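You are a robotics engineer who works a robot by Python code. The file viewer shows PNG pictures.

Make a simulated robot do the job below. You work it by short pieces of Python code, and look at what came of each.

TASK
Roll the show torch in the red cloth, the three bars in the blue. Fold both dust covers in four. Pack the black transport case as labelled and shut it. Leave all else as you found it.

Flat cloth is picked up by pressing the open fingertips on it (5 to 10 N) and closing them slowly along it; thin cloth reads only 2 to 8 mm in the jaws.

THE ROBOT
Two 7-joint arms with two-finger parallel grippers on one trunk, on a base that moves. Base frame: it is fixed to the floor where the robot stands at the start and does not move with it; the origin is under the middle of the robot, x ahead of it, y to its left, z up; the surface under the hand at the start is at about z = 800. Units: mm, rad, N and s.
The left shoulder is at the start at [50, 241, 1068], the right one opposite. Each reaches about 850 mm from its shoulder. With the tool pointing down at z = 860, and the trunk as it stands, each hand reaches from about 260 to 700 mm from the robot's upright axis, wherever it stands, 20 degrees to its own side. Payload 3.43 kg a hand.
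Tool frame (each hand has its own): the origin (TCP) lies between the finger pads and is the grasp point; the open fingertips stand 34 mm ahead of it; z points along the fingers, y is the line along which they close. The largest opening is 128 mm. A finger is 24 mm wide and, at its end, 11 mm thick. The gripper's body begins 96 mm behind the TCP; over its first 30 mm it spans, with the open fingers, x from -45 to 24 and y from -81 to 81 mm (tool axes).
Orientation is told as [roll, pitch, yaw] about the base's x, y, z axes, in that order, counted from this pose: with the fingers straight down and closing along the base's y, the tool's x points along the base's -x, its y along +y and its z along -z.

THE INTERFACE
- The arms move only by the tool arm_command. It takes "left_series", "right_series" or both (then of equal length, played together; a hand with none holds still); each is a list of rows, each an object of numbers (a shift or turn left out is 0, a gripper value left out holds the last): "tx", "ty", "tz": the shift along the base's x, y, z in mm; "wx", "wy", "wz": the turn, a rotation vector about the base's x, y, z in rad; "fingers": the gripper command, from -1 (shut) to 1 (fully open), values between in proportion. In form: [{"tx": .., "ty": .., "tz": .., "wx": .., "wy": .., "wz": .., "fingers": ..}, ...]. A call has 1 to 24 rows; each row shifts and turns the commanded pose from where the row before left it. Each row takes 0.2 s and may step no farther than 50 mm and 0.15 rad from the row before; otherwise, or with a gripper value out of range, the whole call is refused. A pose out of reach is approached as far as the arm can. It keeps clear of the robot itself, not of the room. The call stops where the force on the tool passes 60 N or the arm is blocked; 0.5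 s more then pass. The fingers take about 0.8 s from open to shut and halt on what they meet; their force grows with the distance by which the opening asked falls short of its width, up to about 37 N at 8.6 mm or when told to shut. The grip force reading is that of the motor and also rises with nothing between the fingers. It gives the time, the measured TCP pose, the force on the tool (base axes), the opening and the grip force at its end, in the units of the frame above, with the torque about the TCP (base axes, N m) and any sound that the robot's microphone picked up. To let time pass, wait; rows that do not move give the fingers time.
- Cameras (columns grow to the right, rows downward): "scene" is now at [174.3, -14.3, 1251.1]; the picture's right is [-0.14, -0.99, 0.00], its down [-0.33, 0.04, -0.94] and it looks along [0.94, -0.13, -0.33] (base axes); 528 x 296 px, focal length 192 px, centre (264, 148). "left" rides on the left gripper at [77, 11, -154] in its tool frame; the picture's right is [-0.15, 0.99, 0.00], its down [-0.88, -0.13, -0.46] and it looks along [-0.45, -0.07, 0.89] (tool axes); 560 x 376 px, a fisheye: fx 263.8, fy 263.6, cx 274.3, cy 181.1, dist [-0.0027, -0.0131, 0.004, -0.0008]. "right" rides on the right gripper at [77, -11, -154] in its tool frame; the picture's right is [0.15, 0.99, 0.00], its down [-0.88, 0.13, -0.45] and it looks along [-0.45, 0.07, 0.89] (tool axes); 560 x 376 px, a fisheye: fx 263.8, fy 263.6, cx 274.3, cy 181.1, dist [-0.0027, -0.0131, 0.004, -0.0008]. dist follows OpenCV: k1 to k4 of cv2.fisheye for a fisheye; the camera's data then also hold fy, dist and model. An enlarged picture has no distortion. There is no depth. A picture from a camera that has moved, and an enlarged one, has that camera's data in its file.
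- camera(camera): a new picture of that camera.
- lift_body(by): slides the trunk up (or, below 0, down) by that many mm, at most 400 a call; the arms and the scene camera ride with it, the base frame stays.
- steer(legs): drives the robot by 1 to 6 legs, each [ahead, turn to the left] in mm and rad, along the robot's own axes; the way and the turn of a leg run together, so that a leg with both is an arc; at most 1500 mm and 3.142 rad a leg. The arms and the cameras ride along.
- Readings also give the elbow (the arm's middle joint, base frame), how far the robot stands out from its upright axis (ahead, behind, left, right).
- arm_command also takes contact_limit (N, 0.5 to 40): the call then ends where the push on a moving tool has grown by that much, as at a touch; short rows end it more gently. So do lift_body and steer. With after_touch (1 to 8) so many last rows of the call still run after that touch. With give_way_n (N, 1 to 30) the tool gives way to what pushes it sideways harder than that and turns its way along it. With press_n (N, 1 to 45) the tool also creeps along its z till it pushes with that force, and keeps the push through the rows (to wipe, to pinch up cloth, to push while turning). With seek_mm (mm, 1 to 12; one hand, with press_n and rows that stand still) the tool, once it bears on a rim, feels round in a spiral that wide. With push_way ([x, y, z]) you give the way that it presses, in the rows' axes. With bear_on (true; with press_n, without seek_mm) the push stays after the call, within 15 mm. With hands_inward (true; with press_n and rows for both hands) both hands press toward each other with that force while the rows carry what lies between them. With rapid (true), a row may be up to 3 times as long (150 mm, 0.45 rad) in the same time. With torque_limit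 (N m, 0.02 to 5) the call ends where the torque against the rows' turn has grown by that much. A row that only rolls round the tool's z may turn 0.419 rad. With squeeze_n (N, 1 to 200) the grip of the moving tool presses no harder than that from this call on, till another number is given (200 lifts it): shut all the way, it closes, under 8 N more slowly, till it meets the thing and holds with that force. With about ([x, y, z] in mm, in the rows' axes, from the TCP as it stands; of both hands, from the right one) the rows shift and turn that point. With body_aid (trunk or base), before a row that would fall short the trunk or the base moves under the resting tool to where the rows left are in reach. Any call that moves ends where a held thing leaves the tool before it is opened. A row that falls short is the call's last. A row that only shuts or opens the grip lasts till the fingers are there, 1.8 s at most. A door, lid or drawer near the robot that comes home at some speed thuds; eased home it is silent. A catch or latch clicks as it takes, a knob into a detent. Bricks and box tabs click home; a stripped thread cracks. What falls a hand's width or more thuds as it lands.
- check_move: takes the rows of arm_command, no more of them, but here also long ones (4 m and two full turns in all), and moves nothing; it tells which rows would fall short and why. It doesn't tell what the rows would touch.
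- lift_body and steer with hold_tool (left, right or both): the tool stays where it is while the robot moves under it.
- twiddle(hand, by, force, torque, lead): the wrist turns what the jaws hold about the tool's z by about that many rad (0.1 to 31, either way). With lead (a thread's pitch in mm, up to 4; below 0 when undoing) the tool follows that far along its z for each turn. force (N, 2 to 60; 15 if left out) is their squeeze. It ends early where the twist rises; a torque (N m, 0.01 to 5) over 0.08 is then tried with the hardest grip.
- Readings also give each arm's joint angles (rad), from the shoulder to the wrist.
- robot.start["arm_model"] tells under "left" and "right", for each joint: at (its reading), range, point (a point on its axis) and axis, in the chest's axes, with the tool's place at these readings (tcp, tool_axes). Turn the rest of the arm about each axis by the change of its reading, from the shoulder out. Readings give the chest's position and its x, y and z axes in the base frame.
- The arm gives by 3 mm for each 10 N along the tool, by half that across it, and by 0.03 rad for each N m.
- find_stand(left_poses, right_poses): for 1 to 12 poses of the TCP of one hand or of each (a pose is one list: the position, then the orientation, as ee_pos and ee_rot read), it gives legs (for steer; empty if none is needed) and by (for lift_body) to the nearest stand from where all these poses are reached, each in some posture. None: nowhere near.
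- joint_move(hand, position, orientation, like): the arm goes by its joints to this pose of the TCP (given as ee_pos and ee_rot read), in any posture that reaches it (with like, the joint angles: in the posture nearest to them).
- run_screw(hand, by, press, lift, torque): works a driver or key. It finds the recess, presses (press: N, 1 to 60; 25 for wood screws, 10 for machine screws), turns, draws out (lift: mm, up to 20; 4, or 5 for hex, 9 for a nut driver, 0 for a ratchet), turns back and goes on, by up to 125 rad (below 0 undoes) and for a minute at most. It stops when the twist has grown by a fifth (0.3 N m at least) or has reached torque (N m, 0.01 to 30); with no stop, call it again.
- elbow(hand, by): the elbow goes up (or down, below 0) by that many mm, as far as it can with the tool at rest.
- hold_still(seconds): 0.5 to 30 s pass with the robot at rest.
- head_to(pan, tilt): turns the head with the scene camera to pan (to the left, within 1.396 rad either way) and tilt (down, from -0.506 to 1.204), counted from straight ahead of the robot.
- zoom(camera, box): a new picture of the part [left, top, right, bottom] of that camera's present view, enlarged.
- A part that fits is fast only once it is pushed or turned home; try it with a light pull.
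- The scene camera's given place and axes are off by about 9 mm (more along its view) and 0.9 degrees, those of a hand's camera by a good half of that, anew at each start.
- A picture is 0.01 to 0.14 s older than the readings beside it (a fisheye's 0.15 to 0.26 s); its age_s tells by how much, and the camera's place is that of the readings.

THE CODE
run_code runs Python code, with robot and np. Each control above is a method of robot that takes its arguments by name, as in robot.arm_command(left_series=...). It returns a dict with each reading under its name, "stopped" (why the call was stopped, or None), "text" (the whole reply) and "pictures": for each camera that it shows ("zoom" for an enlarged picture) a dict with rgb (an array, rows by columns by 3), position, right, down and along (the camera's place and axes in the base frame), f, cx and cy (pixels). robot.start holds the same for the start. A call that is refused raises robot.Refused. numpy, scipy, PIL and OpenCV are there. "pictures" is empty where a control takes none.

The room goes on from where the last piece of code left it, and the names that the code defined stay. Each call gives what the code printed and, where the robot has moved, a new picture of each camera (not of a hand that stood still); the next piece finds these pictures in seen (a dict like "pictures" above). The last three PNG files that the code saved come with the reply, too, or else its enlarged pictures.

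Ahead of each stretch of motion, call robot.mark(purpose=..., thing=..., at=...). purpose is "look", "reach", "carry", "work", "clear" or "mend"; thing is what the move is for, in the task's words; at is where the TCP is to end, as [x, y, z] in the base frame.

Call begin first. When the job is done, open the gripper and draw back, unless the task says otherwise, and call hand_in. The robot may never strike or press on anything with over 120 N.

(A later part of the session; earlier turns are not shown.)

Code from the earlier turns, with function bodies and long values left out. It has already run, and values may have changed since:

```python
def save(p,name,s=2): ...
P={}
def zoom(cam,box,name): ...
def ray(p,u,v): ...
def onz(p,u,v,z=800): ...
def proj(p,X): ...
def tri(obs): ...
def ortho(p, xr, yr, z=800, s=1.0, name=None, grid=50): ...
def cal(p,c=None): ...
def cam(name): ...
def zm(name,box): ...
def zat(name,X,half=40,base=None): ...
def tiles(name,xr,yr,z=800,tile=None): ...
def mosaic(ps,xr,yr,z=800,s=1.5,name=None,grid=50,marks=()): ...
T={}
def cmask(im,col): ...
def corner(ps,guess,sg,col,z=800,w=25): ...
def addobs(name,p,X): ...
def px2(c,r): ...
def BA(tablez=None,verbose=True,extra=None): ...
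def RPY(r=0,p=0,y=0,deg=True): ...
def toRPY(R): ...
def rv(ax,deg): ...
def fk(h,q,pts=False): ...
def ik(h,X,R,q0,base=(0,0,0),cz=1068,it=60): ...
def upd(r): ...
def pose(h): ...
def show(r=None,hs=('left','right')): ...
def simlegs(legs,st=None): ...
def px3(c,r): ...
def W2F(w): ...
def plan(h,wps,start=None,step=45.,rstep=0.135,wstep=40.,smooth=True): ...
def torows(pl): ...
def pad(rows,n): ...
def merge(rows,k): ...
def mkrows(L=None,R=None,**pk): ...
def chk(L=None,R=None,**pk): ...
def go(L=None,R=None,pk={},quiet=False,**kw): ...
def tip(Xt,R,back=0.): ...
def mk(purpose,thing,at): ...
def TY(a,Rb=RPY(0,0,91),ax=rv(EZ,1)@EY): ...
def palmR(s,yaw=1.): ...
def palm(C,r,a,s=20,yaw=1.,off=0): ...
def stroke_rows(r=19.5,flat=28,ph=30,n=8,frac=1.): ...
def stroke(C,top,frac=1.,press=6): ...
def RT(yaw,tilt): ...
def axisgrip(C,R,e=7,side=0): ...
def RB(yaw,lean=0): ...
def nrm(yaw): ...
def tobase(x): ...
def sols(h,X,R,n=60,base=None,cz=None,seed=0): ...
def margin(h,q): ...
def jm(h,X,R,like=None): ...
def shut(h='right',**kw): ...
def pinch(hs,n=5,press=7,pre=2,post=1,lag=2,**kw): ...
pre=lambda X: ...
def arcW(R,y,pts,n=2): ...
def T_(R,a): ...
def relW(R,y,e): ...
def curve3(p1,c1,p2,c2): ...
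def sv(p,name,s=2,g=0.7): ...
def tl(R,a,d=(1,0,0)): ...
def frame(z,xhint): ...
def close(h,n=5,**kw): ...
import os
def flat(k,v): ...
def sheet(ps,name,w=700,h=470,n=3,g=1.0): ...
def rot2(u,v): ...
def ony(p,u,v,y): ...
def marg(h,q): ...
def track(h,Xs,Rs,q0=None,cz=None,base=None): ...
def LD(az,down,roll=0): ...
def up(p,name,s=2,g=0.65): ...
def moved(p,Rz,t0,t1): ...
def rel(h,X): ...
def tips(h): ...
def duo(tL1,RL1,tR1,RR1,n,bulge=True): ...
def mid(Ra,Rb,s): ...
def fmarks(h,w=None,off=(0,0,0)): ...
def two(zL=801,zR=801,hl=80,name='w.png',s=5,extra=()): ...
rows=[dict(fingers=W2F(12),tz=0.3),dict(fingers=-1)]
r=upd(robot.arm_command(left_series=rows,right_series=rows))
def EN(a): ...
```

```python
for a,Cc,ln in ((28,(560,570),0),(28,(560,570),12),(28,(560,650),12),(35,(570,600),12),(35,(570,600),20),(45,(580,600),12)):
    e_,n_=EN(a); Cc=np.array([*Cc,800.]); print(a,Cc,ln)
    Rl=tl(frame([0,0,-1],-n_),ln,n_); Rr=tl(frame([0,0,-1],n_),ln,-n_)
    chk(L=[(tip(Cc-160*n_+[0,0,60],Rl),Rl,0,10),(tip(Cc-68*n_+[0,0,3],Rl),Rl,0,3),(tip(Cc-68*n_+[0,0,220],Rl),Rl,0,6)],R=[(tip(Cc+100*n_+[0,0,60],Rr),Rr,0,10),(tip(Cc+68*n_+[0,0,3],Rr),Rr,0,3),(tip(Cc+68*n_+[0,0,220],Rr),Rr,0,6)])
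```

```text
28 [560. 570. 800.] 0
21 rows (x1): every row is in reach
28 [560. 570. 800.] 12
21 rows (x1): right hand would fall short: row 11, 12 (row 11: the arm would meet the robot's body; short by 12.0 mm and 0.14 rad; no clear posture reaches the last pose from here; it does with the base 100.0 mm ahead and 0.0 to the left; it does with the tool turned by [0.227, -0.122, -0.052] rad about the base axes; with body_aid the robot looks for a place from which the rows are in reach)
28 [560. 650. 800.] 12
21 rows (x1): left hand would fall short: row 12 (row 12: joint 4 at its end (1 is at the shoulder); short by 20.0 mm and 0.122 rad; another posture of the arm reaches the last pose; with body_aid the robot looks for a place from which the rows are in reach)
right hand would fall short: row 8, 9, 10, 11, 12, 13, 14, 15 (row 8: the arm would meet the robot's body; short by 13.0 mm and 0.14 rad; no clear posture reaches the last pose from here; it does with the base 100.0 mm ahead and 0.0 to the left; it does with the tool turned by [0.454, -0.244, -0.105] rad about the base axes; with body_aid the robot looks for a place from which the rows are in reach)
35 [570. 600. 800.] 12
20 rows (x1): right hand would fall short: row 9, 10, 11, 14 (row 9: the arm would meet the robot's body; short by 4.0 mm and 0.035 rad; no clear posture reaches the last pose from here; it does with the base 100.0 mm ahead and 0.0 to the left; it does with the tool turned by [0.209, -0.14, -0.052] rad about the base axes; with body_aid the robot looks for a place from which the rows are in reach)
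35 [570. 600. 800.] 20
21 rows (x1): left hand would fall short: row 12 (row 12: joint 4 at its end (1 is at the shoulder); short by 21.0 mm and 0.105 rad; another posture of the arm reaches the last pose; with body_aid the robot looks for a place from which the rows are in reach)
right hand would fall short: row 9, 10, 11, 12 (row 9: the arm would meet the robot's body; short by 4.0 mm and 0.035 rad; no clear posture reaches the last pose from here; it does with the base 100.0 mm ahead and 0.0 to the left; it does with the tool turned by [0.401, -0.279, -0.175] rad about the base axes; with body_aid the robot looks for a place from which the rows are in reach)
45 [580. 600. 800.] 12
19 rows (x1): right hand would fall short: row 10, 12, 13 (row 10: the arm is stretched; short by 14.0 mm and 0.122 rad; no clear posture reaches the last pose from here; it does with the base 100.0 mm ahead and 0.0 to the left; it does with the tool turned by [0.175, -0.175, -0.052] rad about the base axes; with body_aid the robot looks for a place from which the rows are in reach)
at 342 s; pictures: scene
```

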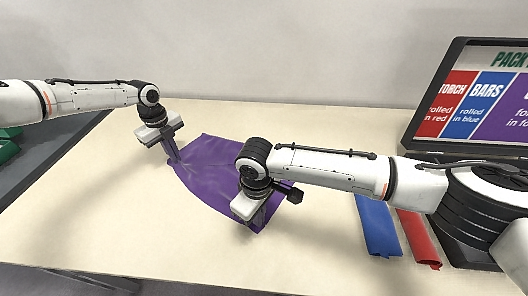

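```python
e,n=EN(29); Cc=np.array([560,585,800.]); hw=np.linalg.norm(tips('left')-tips('right'))/2; print(hw)
Rl=frame([0,0,-1],e); Rr=frame([0,0,-1],-e)
def pair(W,C=None,h=None):
    C=Cc if C is None else C; h=hw if h is None else h
    L=[(tip(C+h*e+w[0]*n+[0,0,w[1]],Rl),Rl,None)+tuple(w[2:]) for w in W]; R=[(tip(C-h*e+w[0]*n+[0,0,w[1]],Rr),Rr,None)+tuple(w[2:]) for w in W]
    return L,R
m0=(tips('left')+tips('right'))/2; print((m0-Cc)@n,(m0-Cc)@e)
L0,R0_=pair([(-30,110,4)],C=Cc+115*e); L1,R1=pair([(-45,260,5)],C=Cc+35*e); L2,R2_=pair([(-75,365,5),(-75,365,3)])
L=L0+L1+L2; R=R0_+R1+R2_
mk('work','fold the dust cover in half',L[-1][0])
if chk(L=L,R=R): go(L=L,R=R)
P['p0']=cam('scene'); sv(P['p0'],'p0.png',3,0.6)
```

```text
187.2976302767274
-48.284929647629035 146.87736541513996
17 rows (x1): every row is in reach
  > left joints allow a turn about the tool's z of: [1.745, -4.538]
  > right joints allow a turn about the tool's z of: [3.142, -3.491]
left [ 584.2  785.6 1195.2] rpy [   0.2   -0.3 -118.7] F [-0.4, 0.1, -1.4] w 2.3 g 36.5 q [ 2.28  0.92 -1.85  1.55  1.99 -1.87 -1.31] el [366.0, 971.0, 1334.0]
right [ 403.5  457.9 1196. ] rpy [ 0.2  0.4 61.1] F [-1.4, 0.9, 0.5] w 2.3 g 36.5 q [ 2.1   0.31 -1.38  1.81  2.16 -1.77  0.4 ] el [359.0, 170.0, 1362.0]
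t 345.6 base [96.9, 527.9, -0.141] chest z 1207.0
at 346 s; pictures: scene, right, left, p0.png
```

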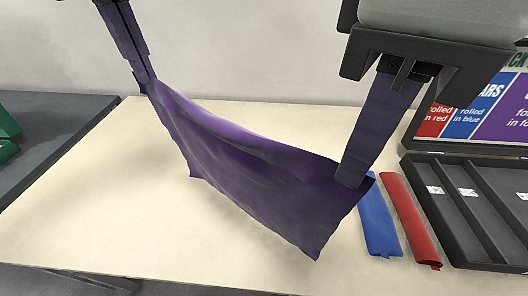

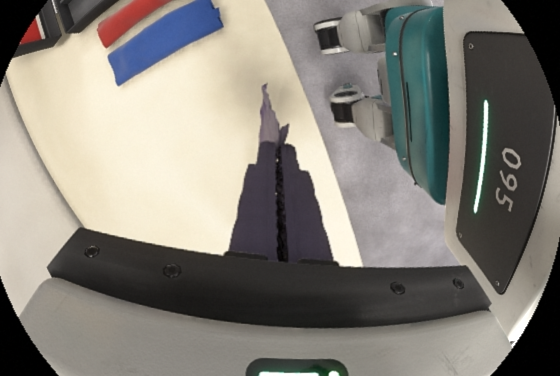

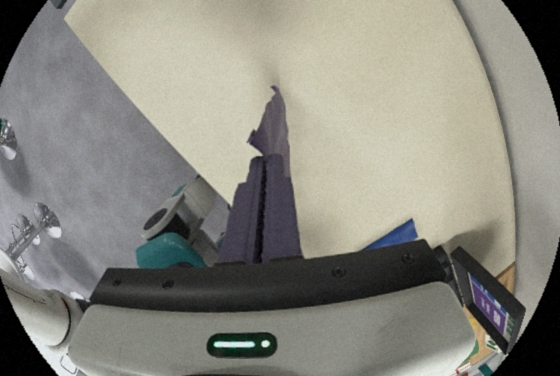

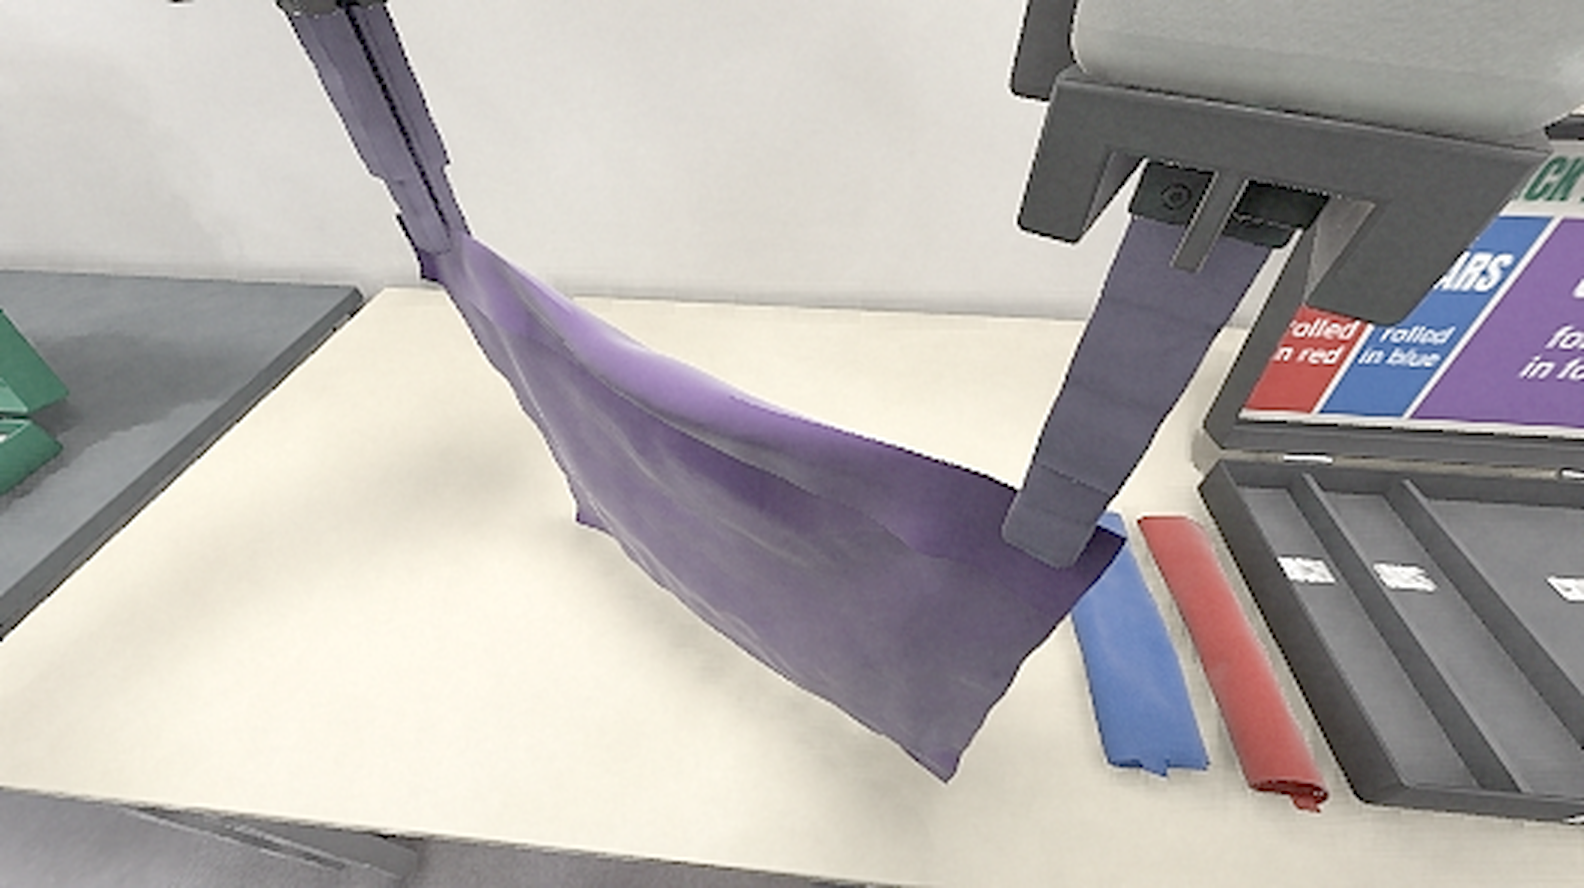

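```python
s0=cal(P['p0']); l0=cal(cam('left')); r0=cal(cam('right'))
for nm,X in (('R',tri([(s0,948/3,782/3),(r0,264.5,84)])),('L',tri([(s0,578/3,523/3),(l0,273,86)]))):
    print(nm,np.round(X[0]),X[1],round((X[0]-Cc)@n),round((X[0]-Cc)@e))
print(tips('left'),tips('right'))
```

```text
R [412. 428. 827.] [2.0, 2.0] -53 -209
L [607. 803. 835.] [3.5, 3.5] -65 214
[ 584.20777321  785.40190143 1161.200578  ] [ 403.29562     457.74101777 1162.00098599]
at 348 s; pictures: none, as the robot has not moved
```

```python
def pair(W,C=None,h=None):
    "W: (along n, height, lean toward n in deg, rows[, width])"
    C=Cc if C is None else C; h=hw if h is None else h; L=[];R=[]
    for w in W:
        a,b=tl(Rl,w[2],n),tl(Rr,w[2],n); wd=w[4] if len(w)>4 else None
        L.append((tip(C+h*e+w[0]*n+[0,0,w[1]],a),a,wd,w[3])); R.append((tip(C-h*e+w[0]*n+[0,0,w[1]],b),b,wd,w[3]))
    return L,R
L,R=pair([(-105,342,0,3),(-75,305,0,2),(30,205,4,5),(150,95,10,6),(150,95,10,1)])
if chk(L=L,R=R): go(L=L,R=R)
T['v']=tiles('scene',(330,800),(300,950)); mosaic(T['v'],(320,820),(280,950),name='v.png',s=1.7);
```

```text
17 rows (x1): every row is in reach
  > left joints allow a turn about the tool's z of: [1.396, -4.712]
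  > right joints allow a turn about the tool's z of: [2.967, -2.967]
left [776.4 678.3 928.5] rpy [   9.8    0.3 -119.1] F [0.9, 0.3, 1.0] w 2.3 g 37.2 q [ 1.64  0.44 -1.92  0.89  1.81 -1.19 -1.53] el [479.0, 834.0, 1219.0]
right [595.6 350.6 928.3] rpy [-9.9 -0.2 60.9] F [-1.3, 0.1, 0.5] w 2.3 g 36.7 q [ 1.65  0.42 -1.82  1.58  1.46 -1.34 -0.02] el [386.0, 133.0, 1224.0]
t 351.4 base [96.9, 527.9, -0.141] chest z 1206.4
at 352 s; pictures: scene, right, left, v.png
```

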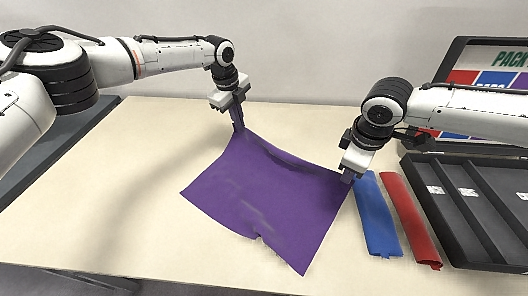

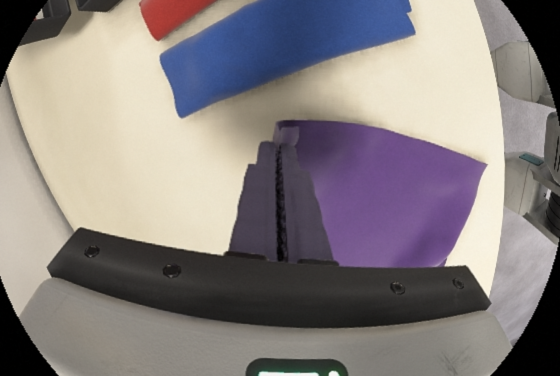

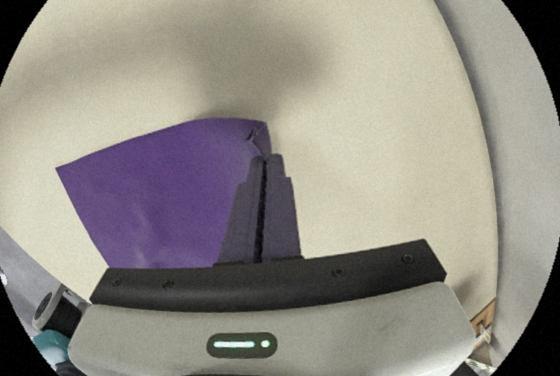

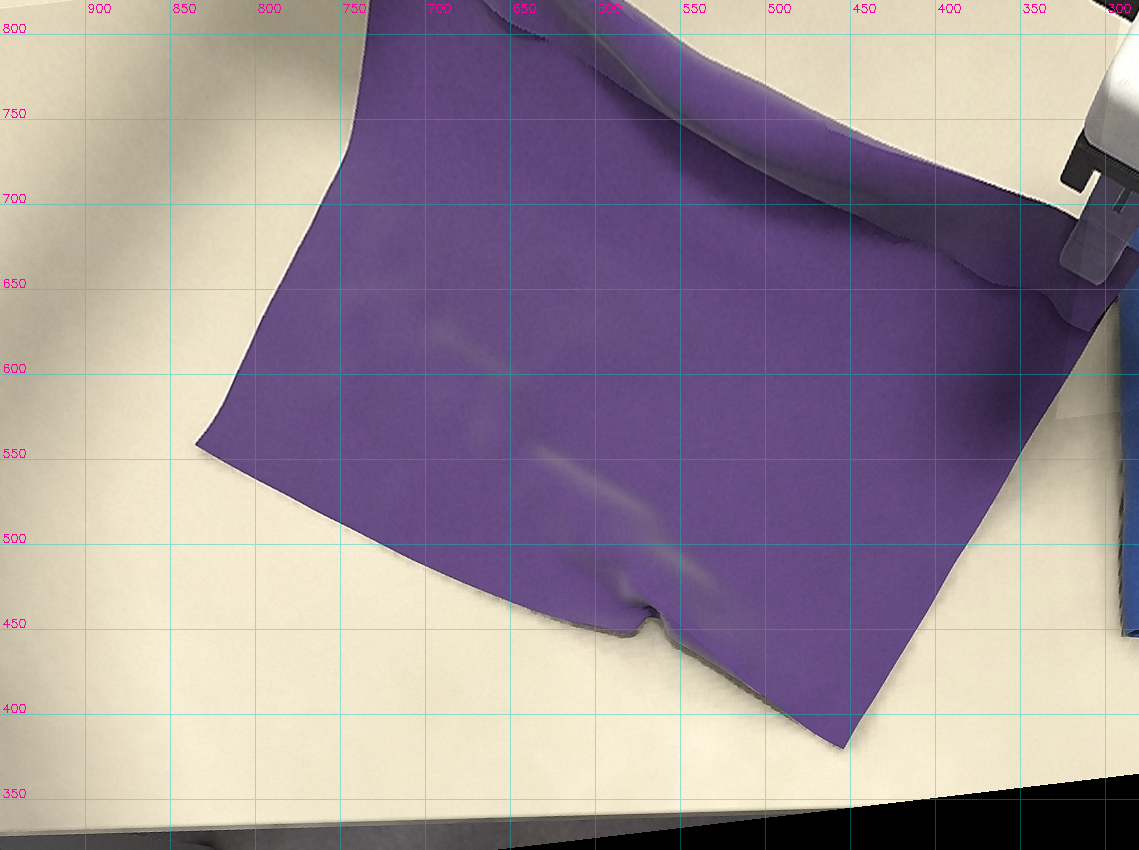

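```python
Br=np.array([380,454,800.]); Bl=np.array([558,835,800.])
def nepair(W,Br,Bl,oR=20,oL=30):
    "W: (distance of the tips from the lower edge, height, lean, rows[, width])"
    e_=(Bl-Br)/np.linalg.norm(Bl-Br); n_=np.array([e_[1],-e_[0],0]); L=[];R=[]
    mid_=(Br+Bl)/2+e_*(oR-oL)/2
    for w in W:
        a,b=tl(frame([0,0,-1],e_),w[2],n_),tl(frame([0,0,-1],-e_),w[2],n_); wd=w[4] if len(w)>4 else None
        L.append((tip(mid_+(hw-1)*e_+w[0]*n_+[0,0,w[1]],a),a,wd,w[3])); R.append((tip(mid_-(hw-1)*e_+w[0]*n_+[0,0,w[1]],b),b,wd,w[3]))
    return L,R
L,R=nepair([(205,105,8,3),(148,90,5,3),(105,55,2,3),(82,28,0,3),(82,28,0,1)],Br,Bl)
if chk(L=L,R=R): go(L=L,R=R)
T['v']=tiles('scene',(330,800),(300,950)); mosaic(T['v'],(320,820),(280,950),name='v.png',s=1.7); two(hl=110,s=3.6)
```

```text
13 rows (x1): every row is in reach
  > left joints allow a turn about the tool's z of: [1.745, -4.189]
  > right joints allow a turn about the tool's z of: [2.793, -3.142]
left [620.6 774.8 861.4] rpy [ 0.000e+00 -1.000e-01 -1.152e+02] F [1.0, 0.2, 2.1] w 2.3 g 36.9 q [ 1.66  0.89 -2.06  1.59  1.63 -1.15 -1.21] el [416.0, 959.0, 1219.0]
right [462.  436.7 862. ] rpy [-0.2 -0.1 64.9] F [-0.2, -0.1, 1.2] w 2.3 g 36.7 q [ 1.49  0.34 -1.85  1.86  1.4  -1.3   0.28] el [396.0, 155.0, 1181.0]
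t 354.9 base [96.9, 527.9, -0.141] chest z 1209.5
at 355 s; pictures: scene, right, left, v.png, tmp.png, w.png
```

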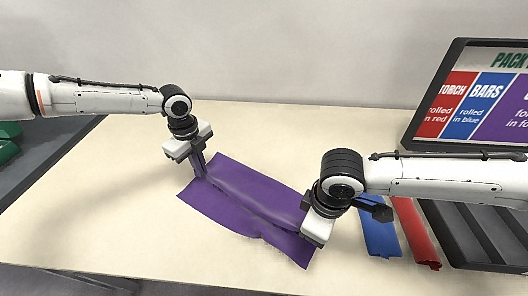

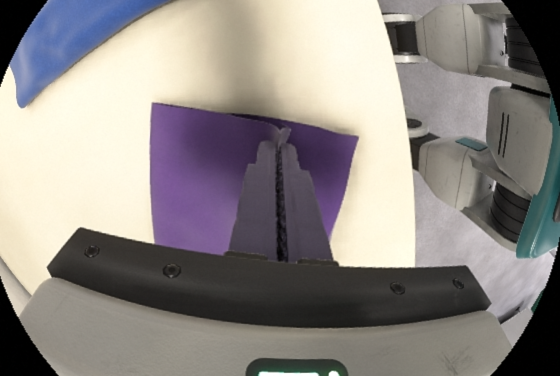

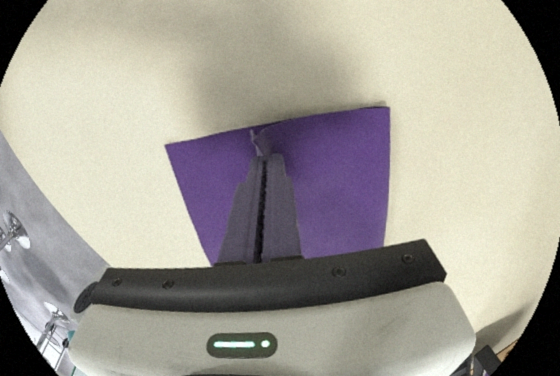

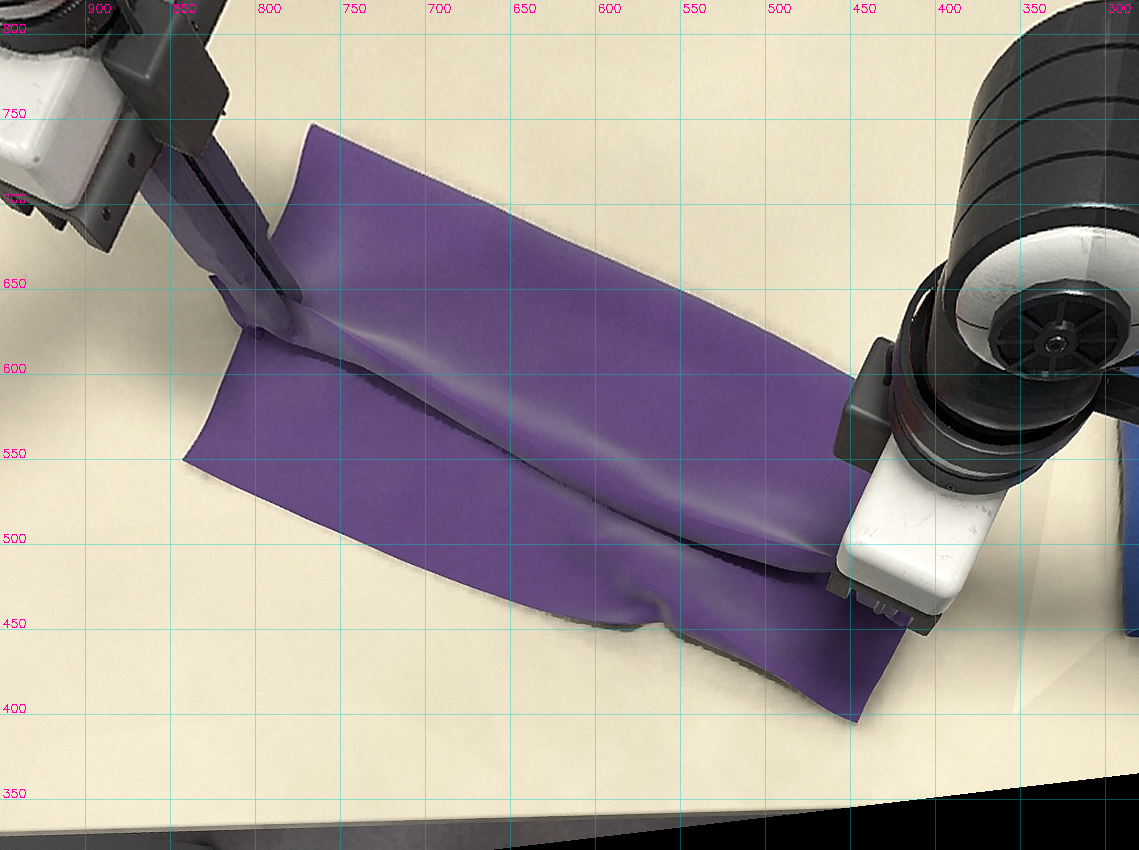

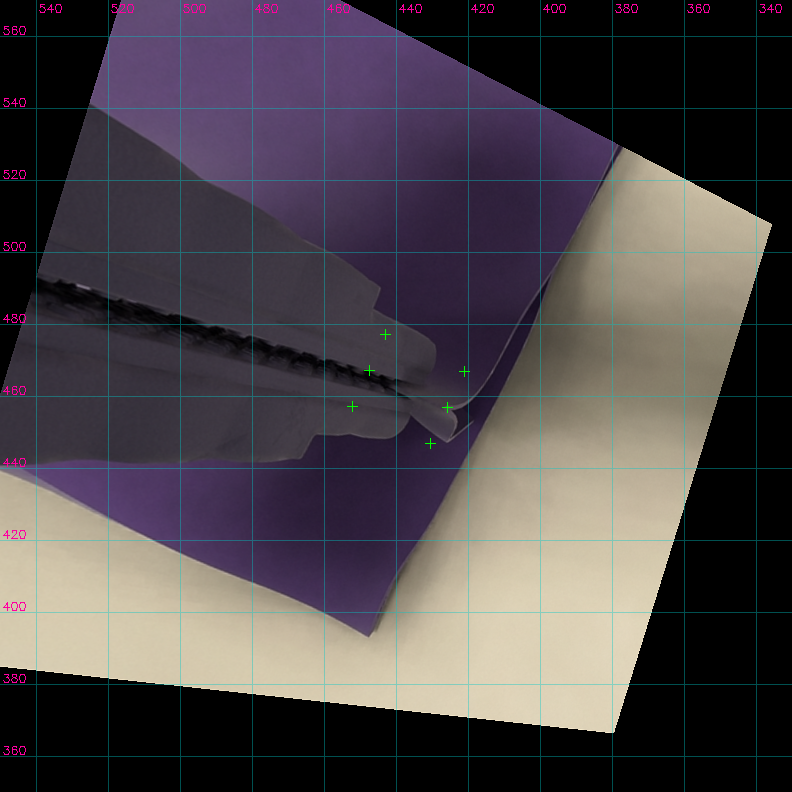

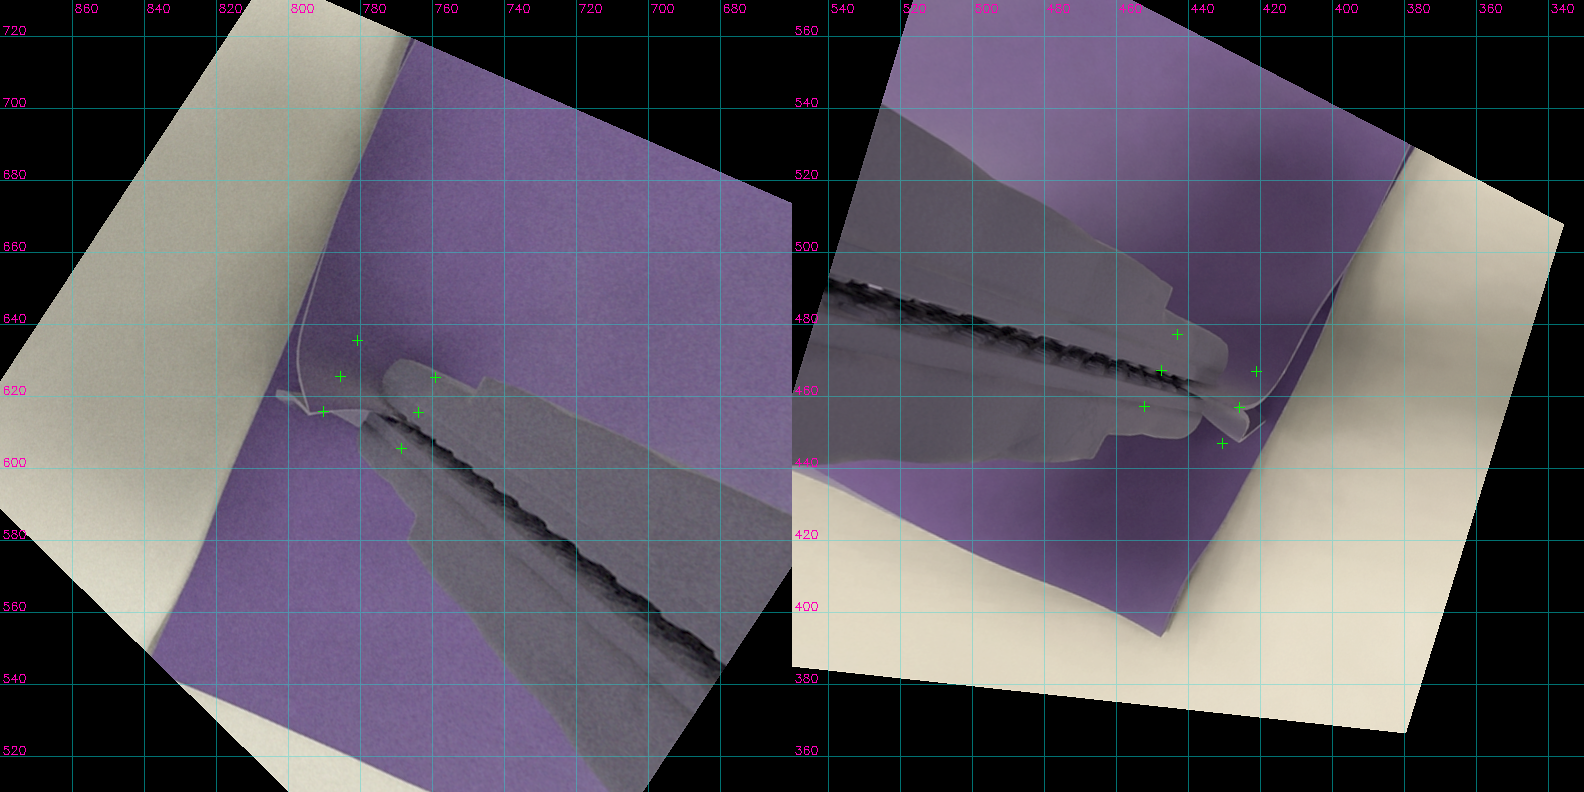

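```python
P['q0']=zm('scene',[165,135,265,191+0]); P['q1']=zm('scene',[165,160,265,216]); P['q2']=zm('scene',[235,200,335,256+0])
sheet([zm('scene',[160,140,340,241]),zm('scene',[160,145,250,196]),zm('scene',[240,195,340,251]),zat('right',tips('right'),70)],'q.png',w=960,h=540,n=2,g=0.55)
sv(zat('left',tips('left'),70),'q1.png',2,0.55)
```

```text
at 355 s; pictures: q.png, q1.png
```

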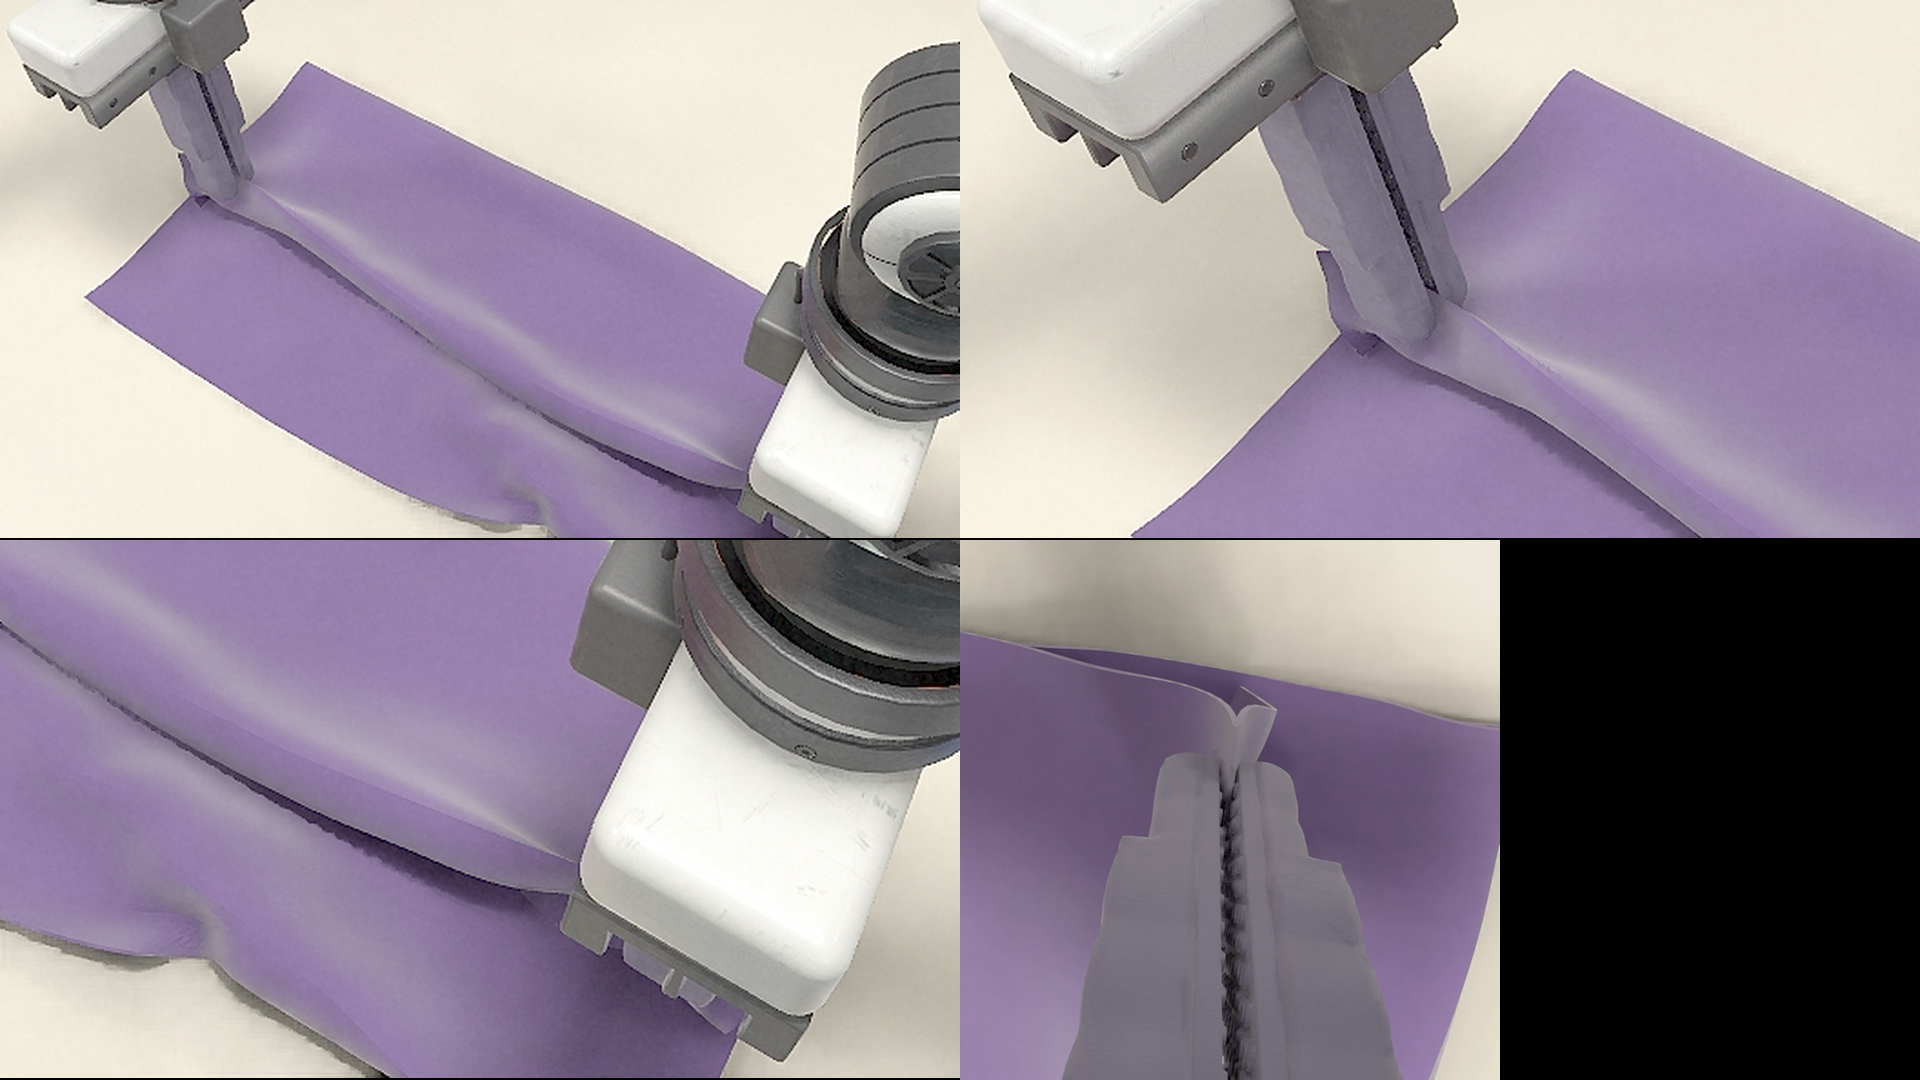

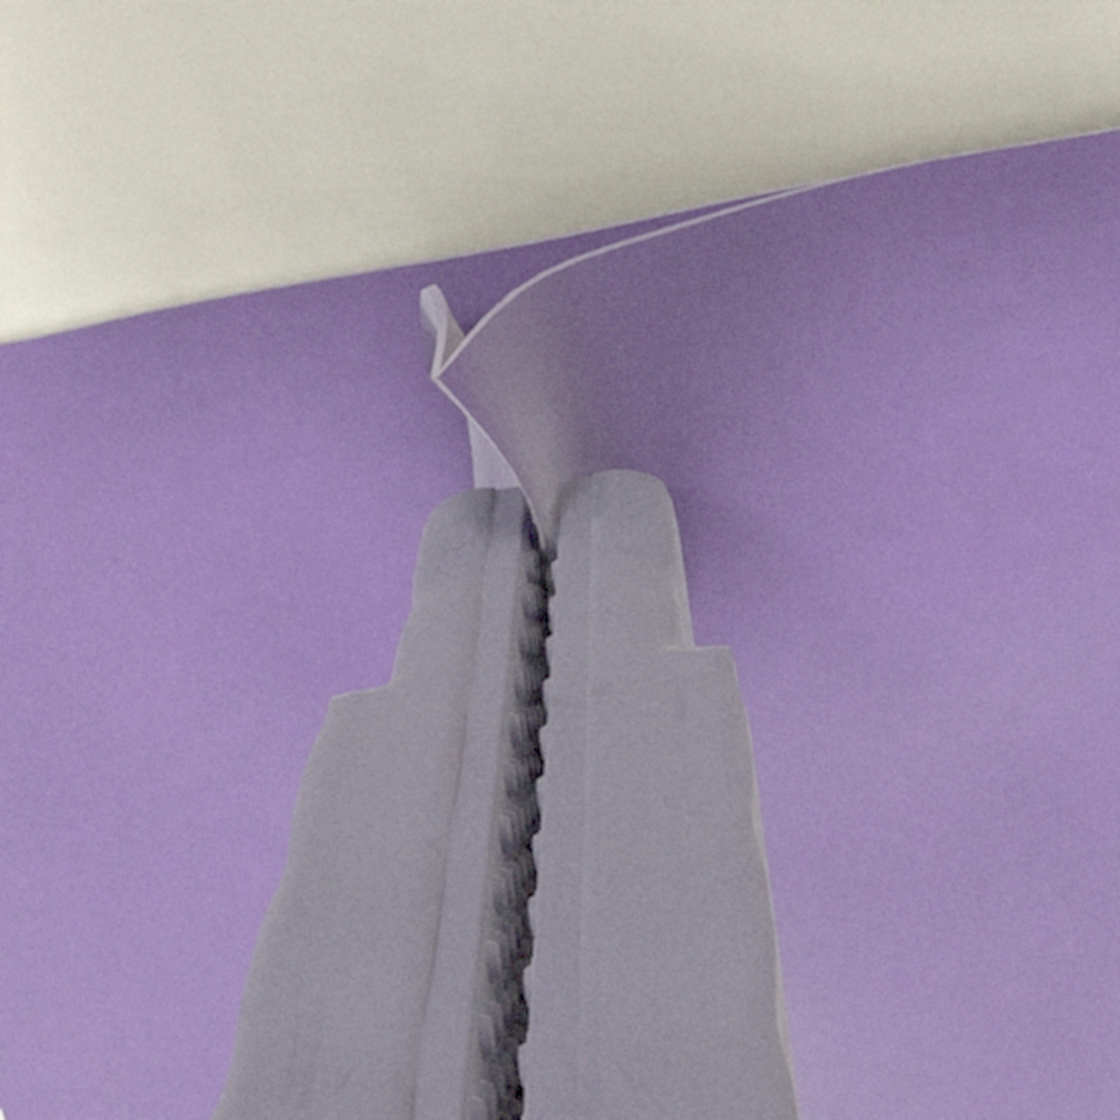

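```python
Br=np.array([394,447,800.]); Bl=np.array([548,842,800.])
e,n=EN(25.3); Rl=frame([0,0,-1],e); Rr=frame([0,0,-1],-e)
def LR(W):
    "W: (dist left, dist right, height, rows[, width])"
    L=[(tip(Bl-29*e+w[0]*n+[0,0,w[2]],Rl),Rl,w[4] if len(w)>4 else None,w[3]) for w in W]
    R=[(tip(Br+21*e+w[1]*n+[0,0,w[2]],Rr),Rr,w[4] if len(w)>4 else None,w[3]) for w in W]
    return L,R
L,R=LR([(92,75,62,2),(62,60,52,2),(46,48,30,2),(46,48,30,1)]); print(np.linalg.norm(L[-1][0]-R[-1][0]),2*hw)
go(L=L,R=R)
T['v']=tiles('scene',(330,800),(300,950)); mosaic(T['v'],(320,820),(280,950),name='v.png',s=1.7); two(hl=110,s=3.6); os.remove('tmp.png')
```

```text
374.2602553916154 374.5952605534548
  > left joints allow a turn about the tool's z of: [1.745, -4.014]
  > right joints allow a turn about the tool's z of: [2.967, -3.316]
left [577.2 796.2 864.5] rpy [ 1.000e-01 -1.000e-01 -1.152e+02] F [0.5, 0.0, 2.0] w 2.3 g 36.9 q [ 1.73  1.03 -2.13  1.78  1.57 -1.14 -1.15] el [384.0, 991.0, 1224.0]
right [446.8 445.7 864.5] rpy [ 0.1  0.1 64.9] F [0.1, -1.2, 2.9] w 2.3 g 37.0 q [ 1.51  0.32 -1.86  1.9   1.41 -1.31  0.34] el [399.0, 161.0, 1183.0]
t 356.6 base [96.9, 527.9, -0.141] chest z 1207.4
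at 357 s; pictures: scene, right, left, v.png, w.png
```

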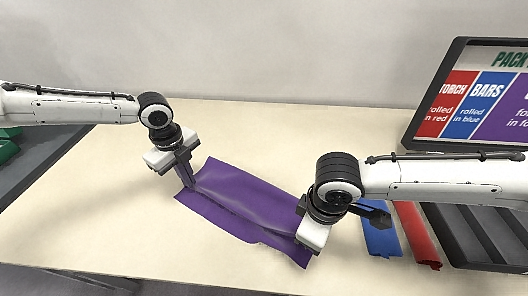

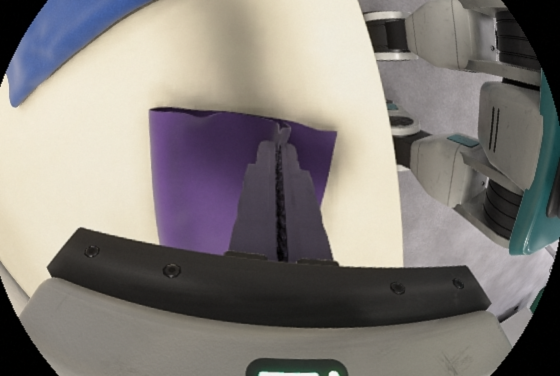

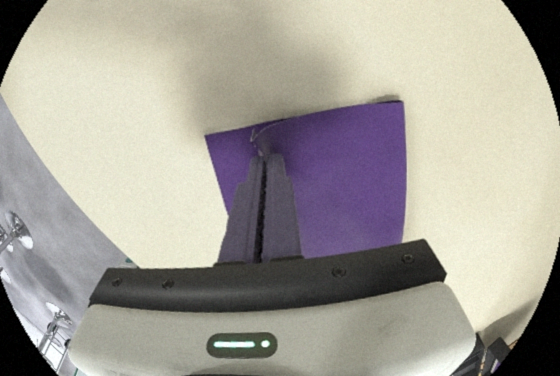

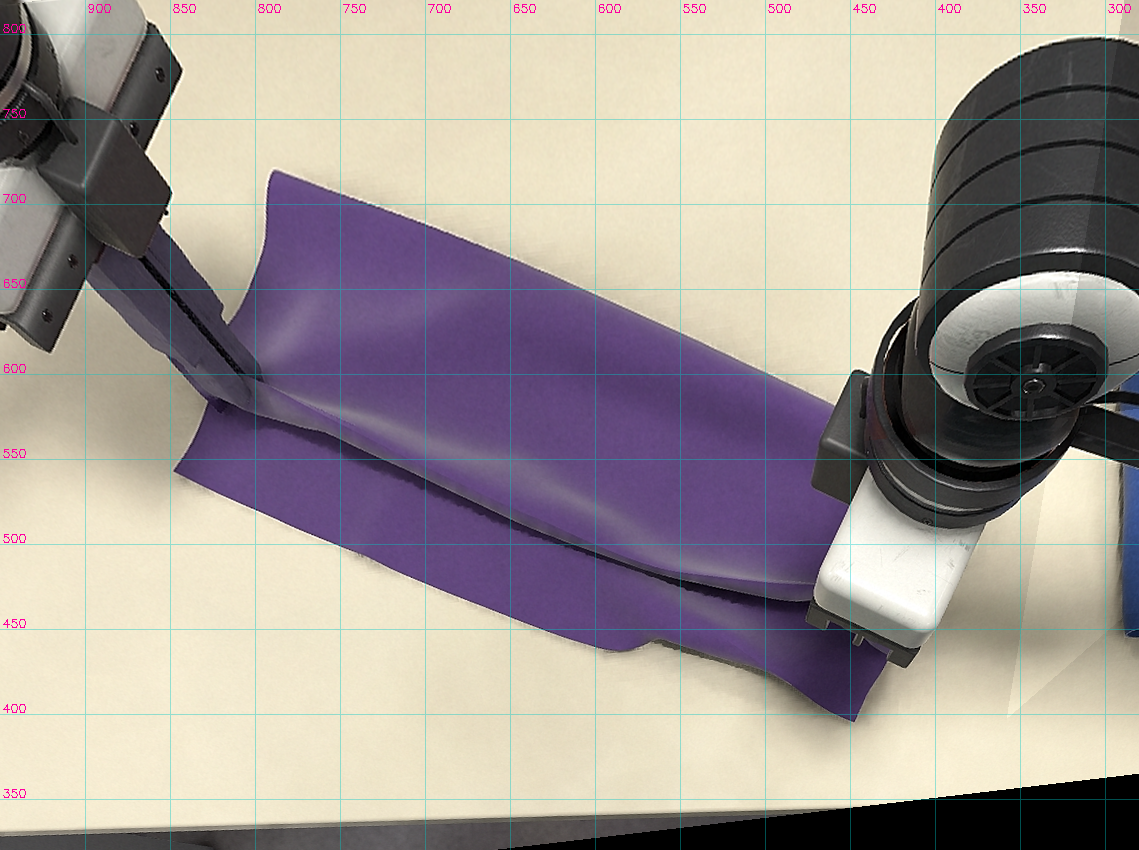

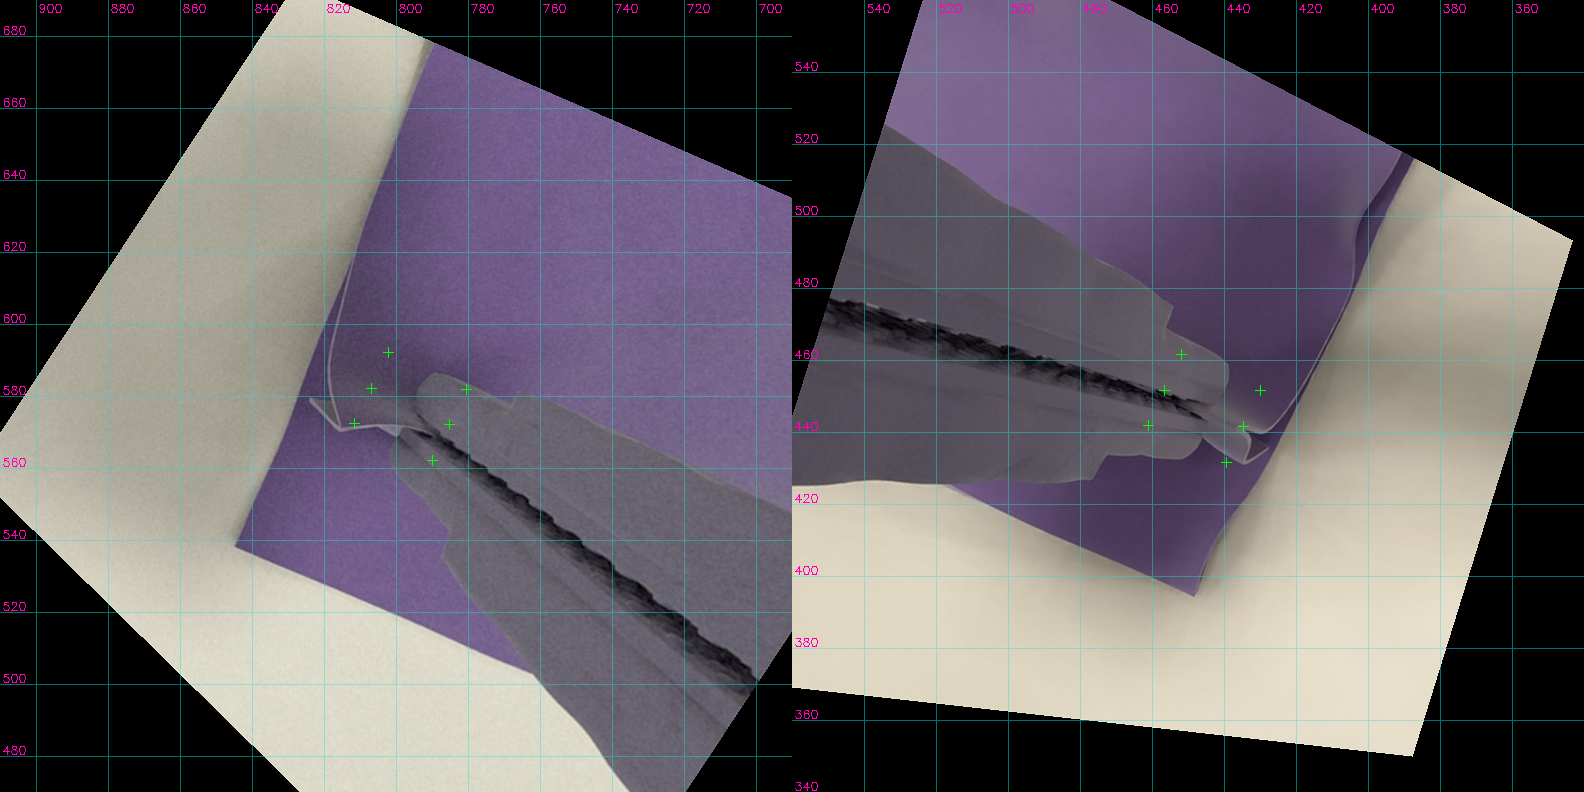

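```python
Br=np.array([395,448,800.]); Bl=np.array([539,845,800.])
tL,tR=tips('left'),tips('right')
def rel2(W):
    L=[(tip(np.r_[(tL+w[0]*n)[:2],800+w[2]],Rl),Rl,w[4] if len(w)>4 else None,w[3]) for w in W]
    R=[(tip(np.r_[(tR+w[1]*n)[:2],800+w[2]],Rr),Rr,w[4] if len(w)>4 else None,w[3]) for w in W]
    return L,R
L,R=rel2([(1,1,20,1),(8,10,12,1),(17,22,5,2),(17,22,5,1)])
go(L=L,R=R)
sheet([zat('scene',tips('left'),25),zat('scene',(tips('right')+tips('left'))/2,45),zat('left',tips('left'),70),zat('right',tips('right'),70)],'q.png',w=960,h=540,n=2,g=0.55)
```

```text
> left joints allow a turn about the tool's z of: [1.745, -4.189]
  > right joints allow a turn about the tool's z of: [2.793, -3.142]
left [592.5 788.9 838.9] rpy [ 1.000e-01 -1.000e-01 -1.152e+02] F [-1.6, 0.5, 0.7] w 2.3 g 36.9 q [ 1.66  0.96 -2.12  1.68  1.57 -1.09 -1.17] el [401.0, 975.0, 1213.0]
right [466.1 436.  839. ] rpy [ 0.2  0.1 64.8] F [-0.6, 0.9, 1.6] w 2.3 g 36.8 q [ 1.46  0.33 -1.88  1.81  1.39 -1.27  0.26] el [397.0, 159.0, 1169.0]
t 358.1 base [96.9, 527.9, -0.141] chest z 1207.4
at 358 s; pictures: scene, right, left, q.png
```

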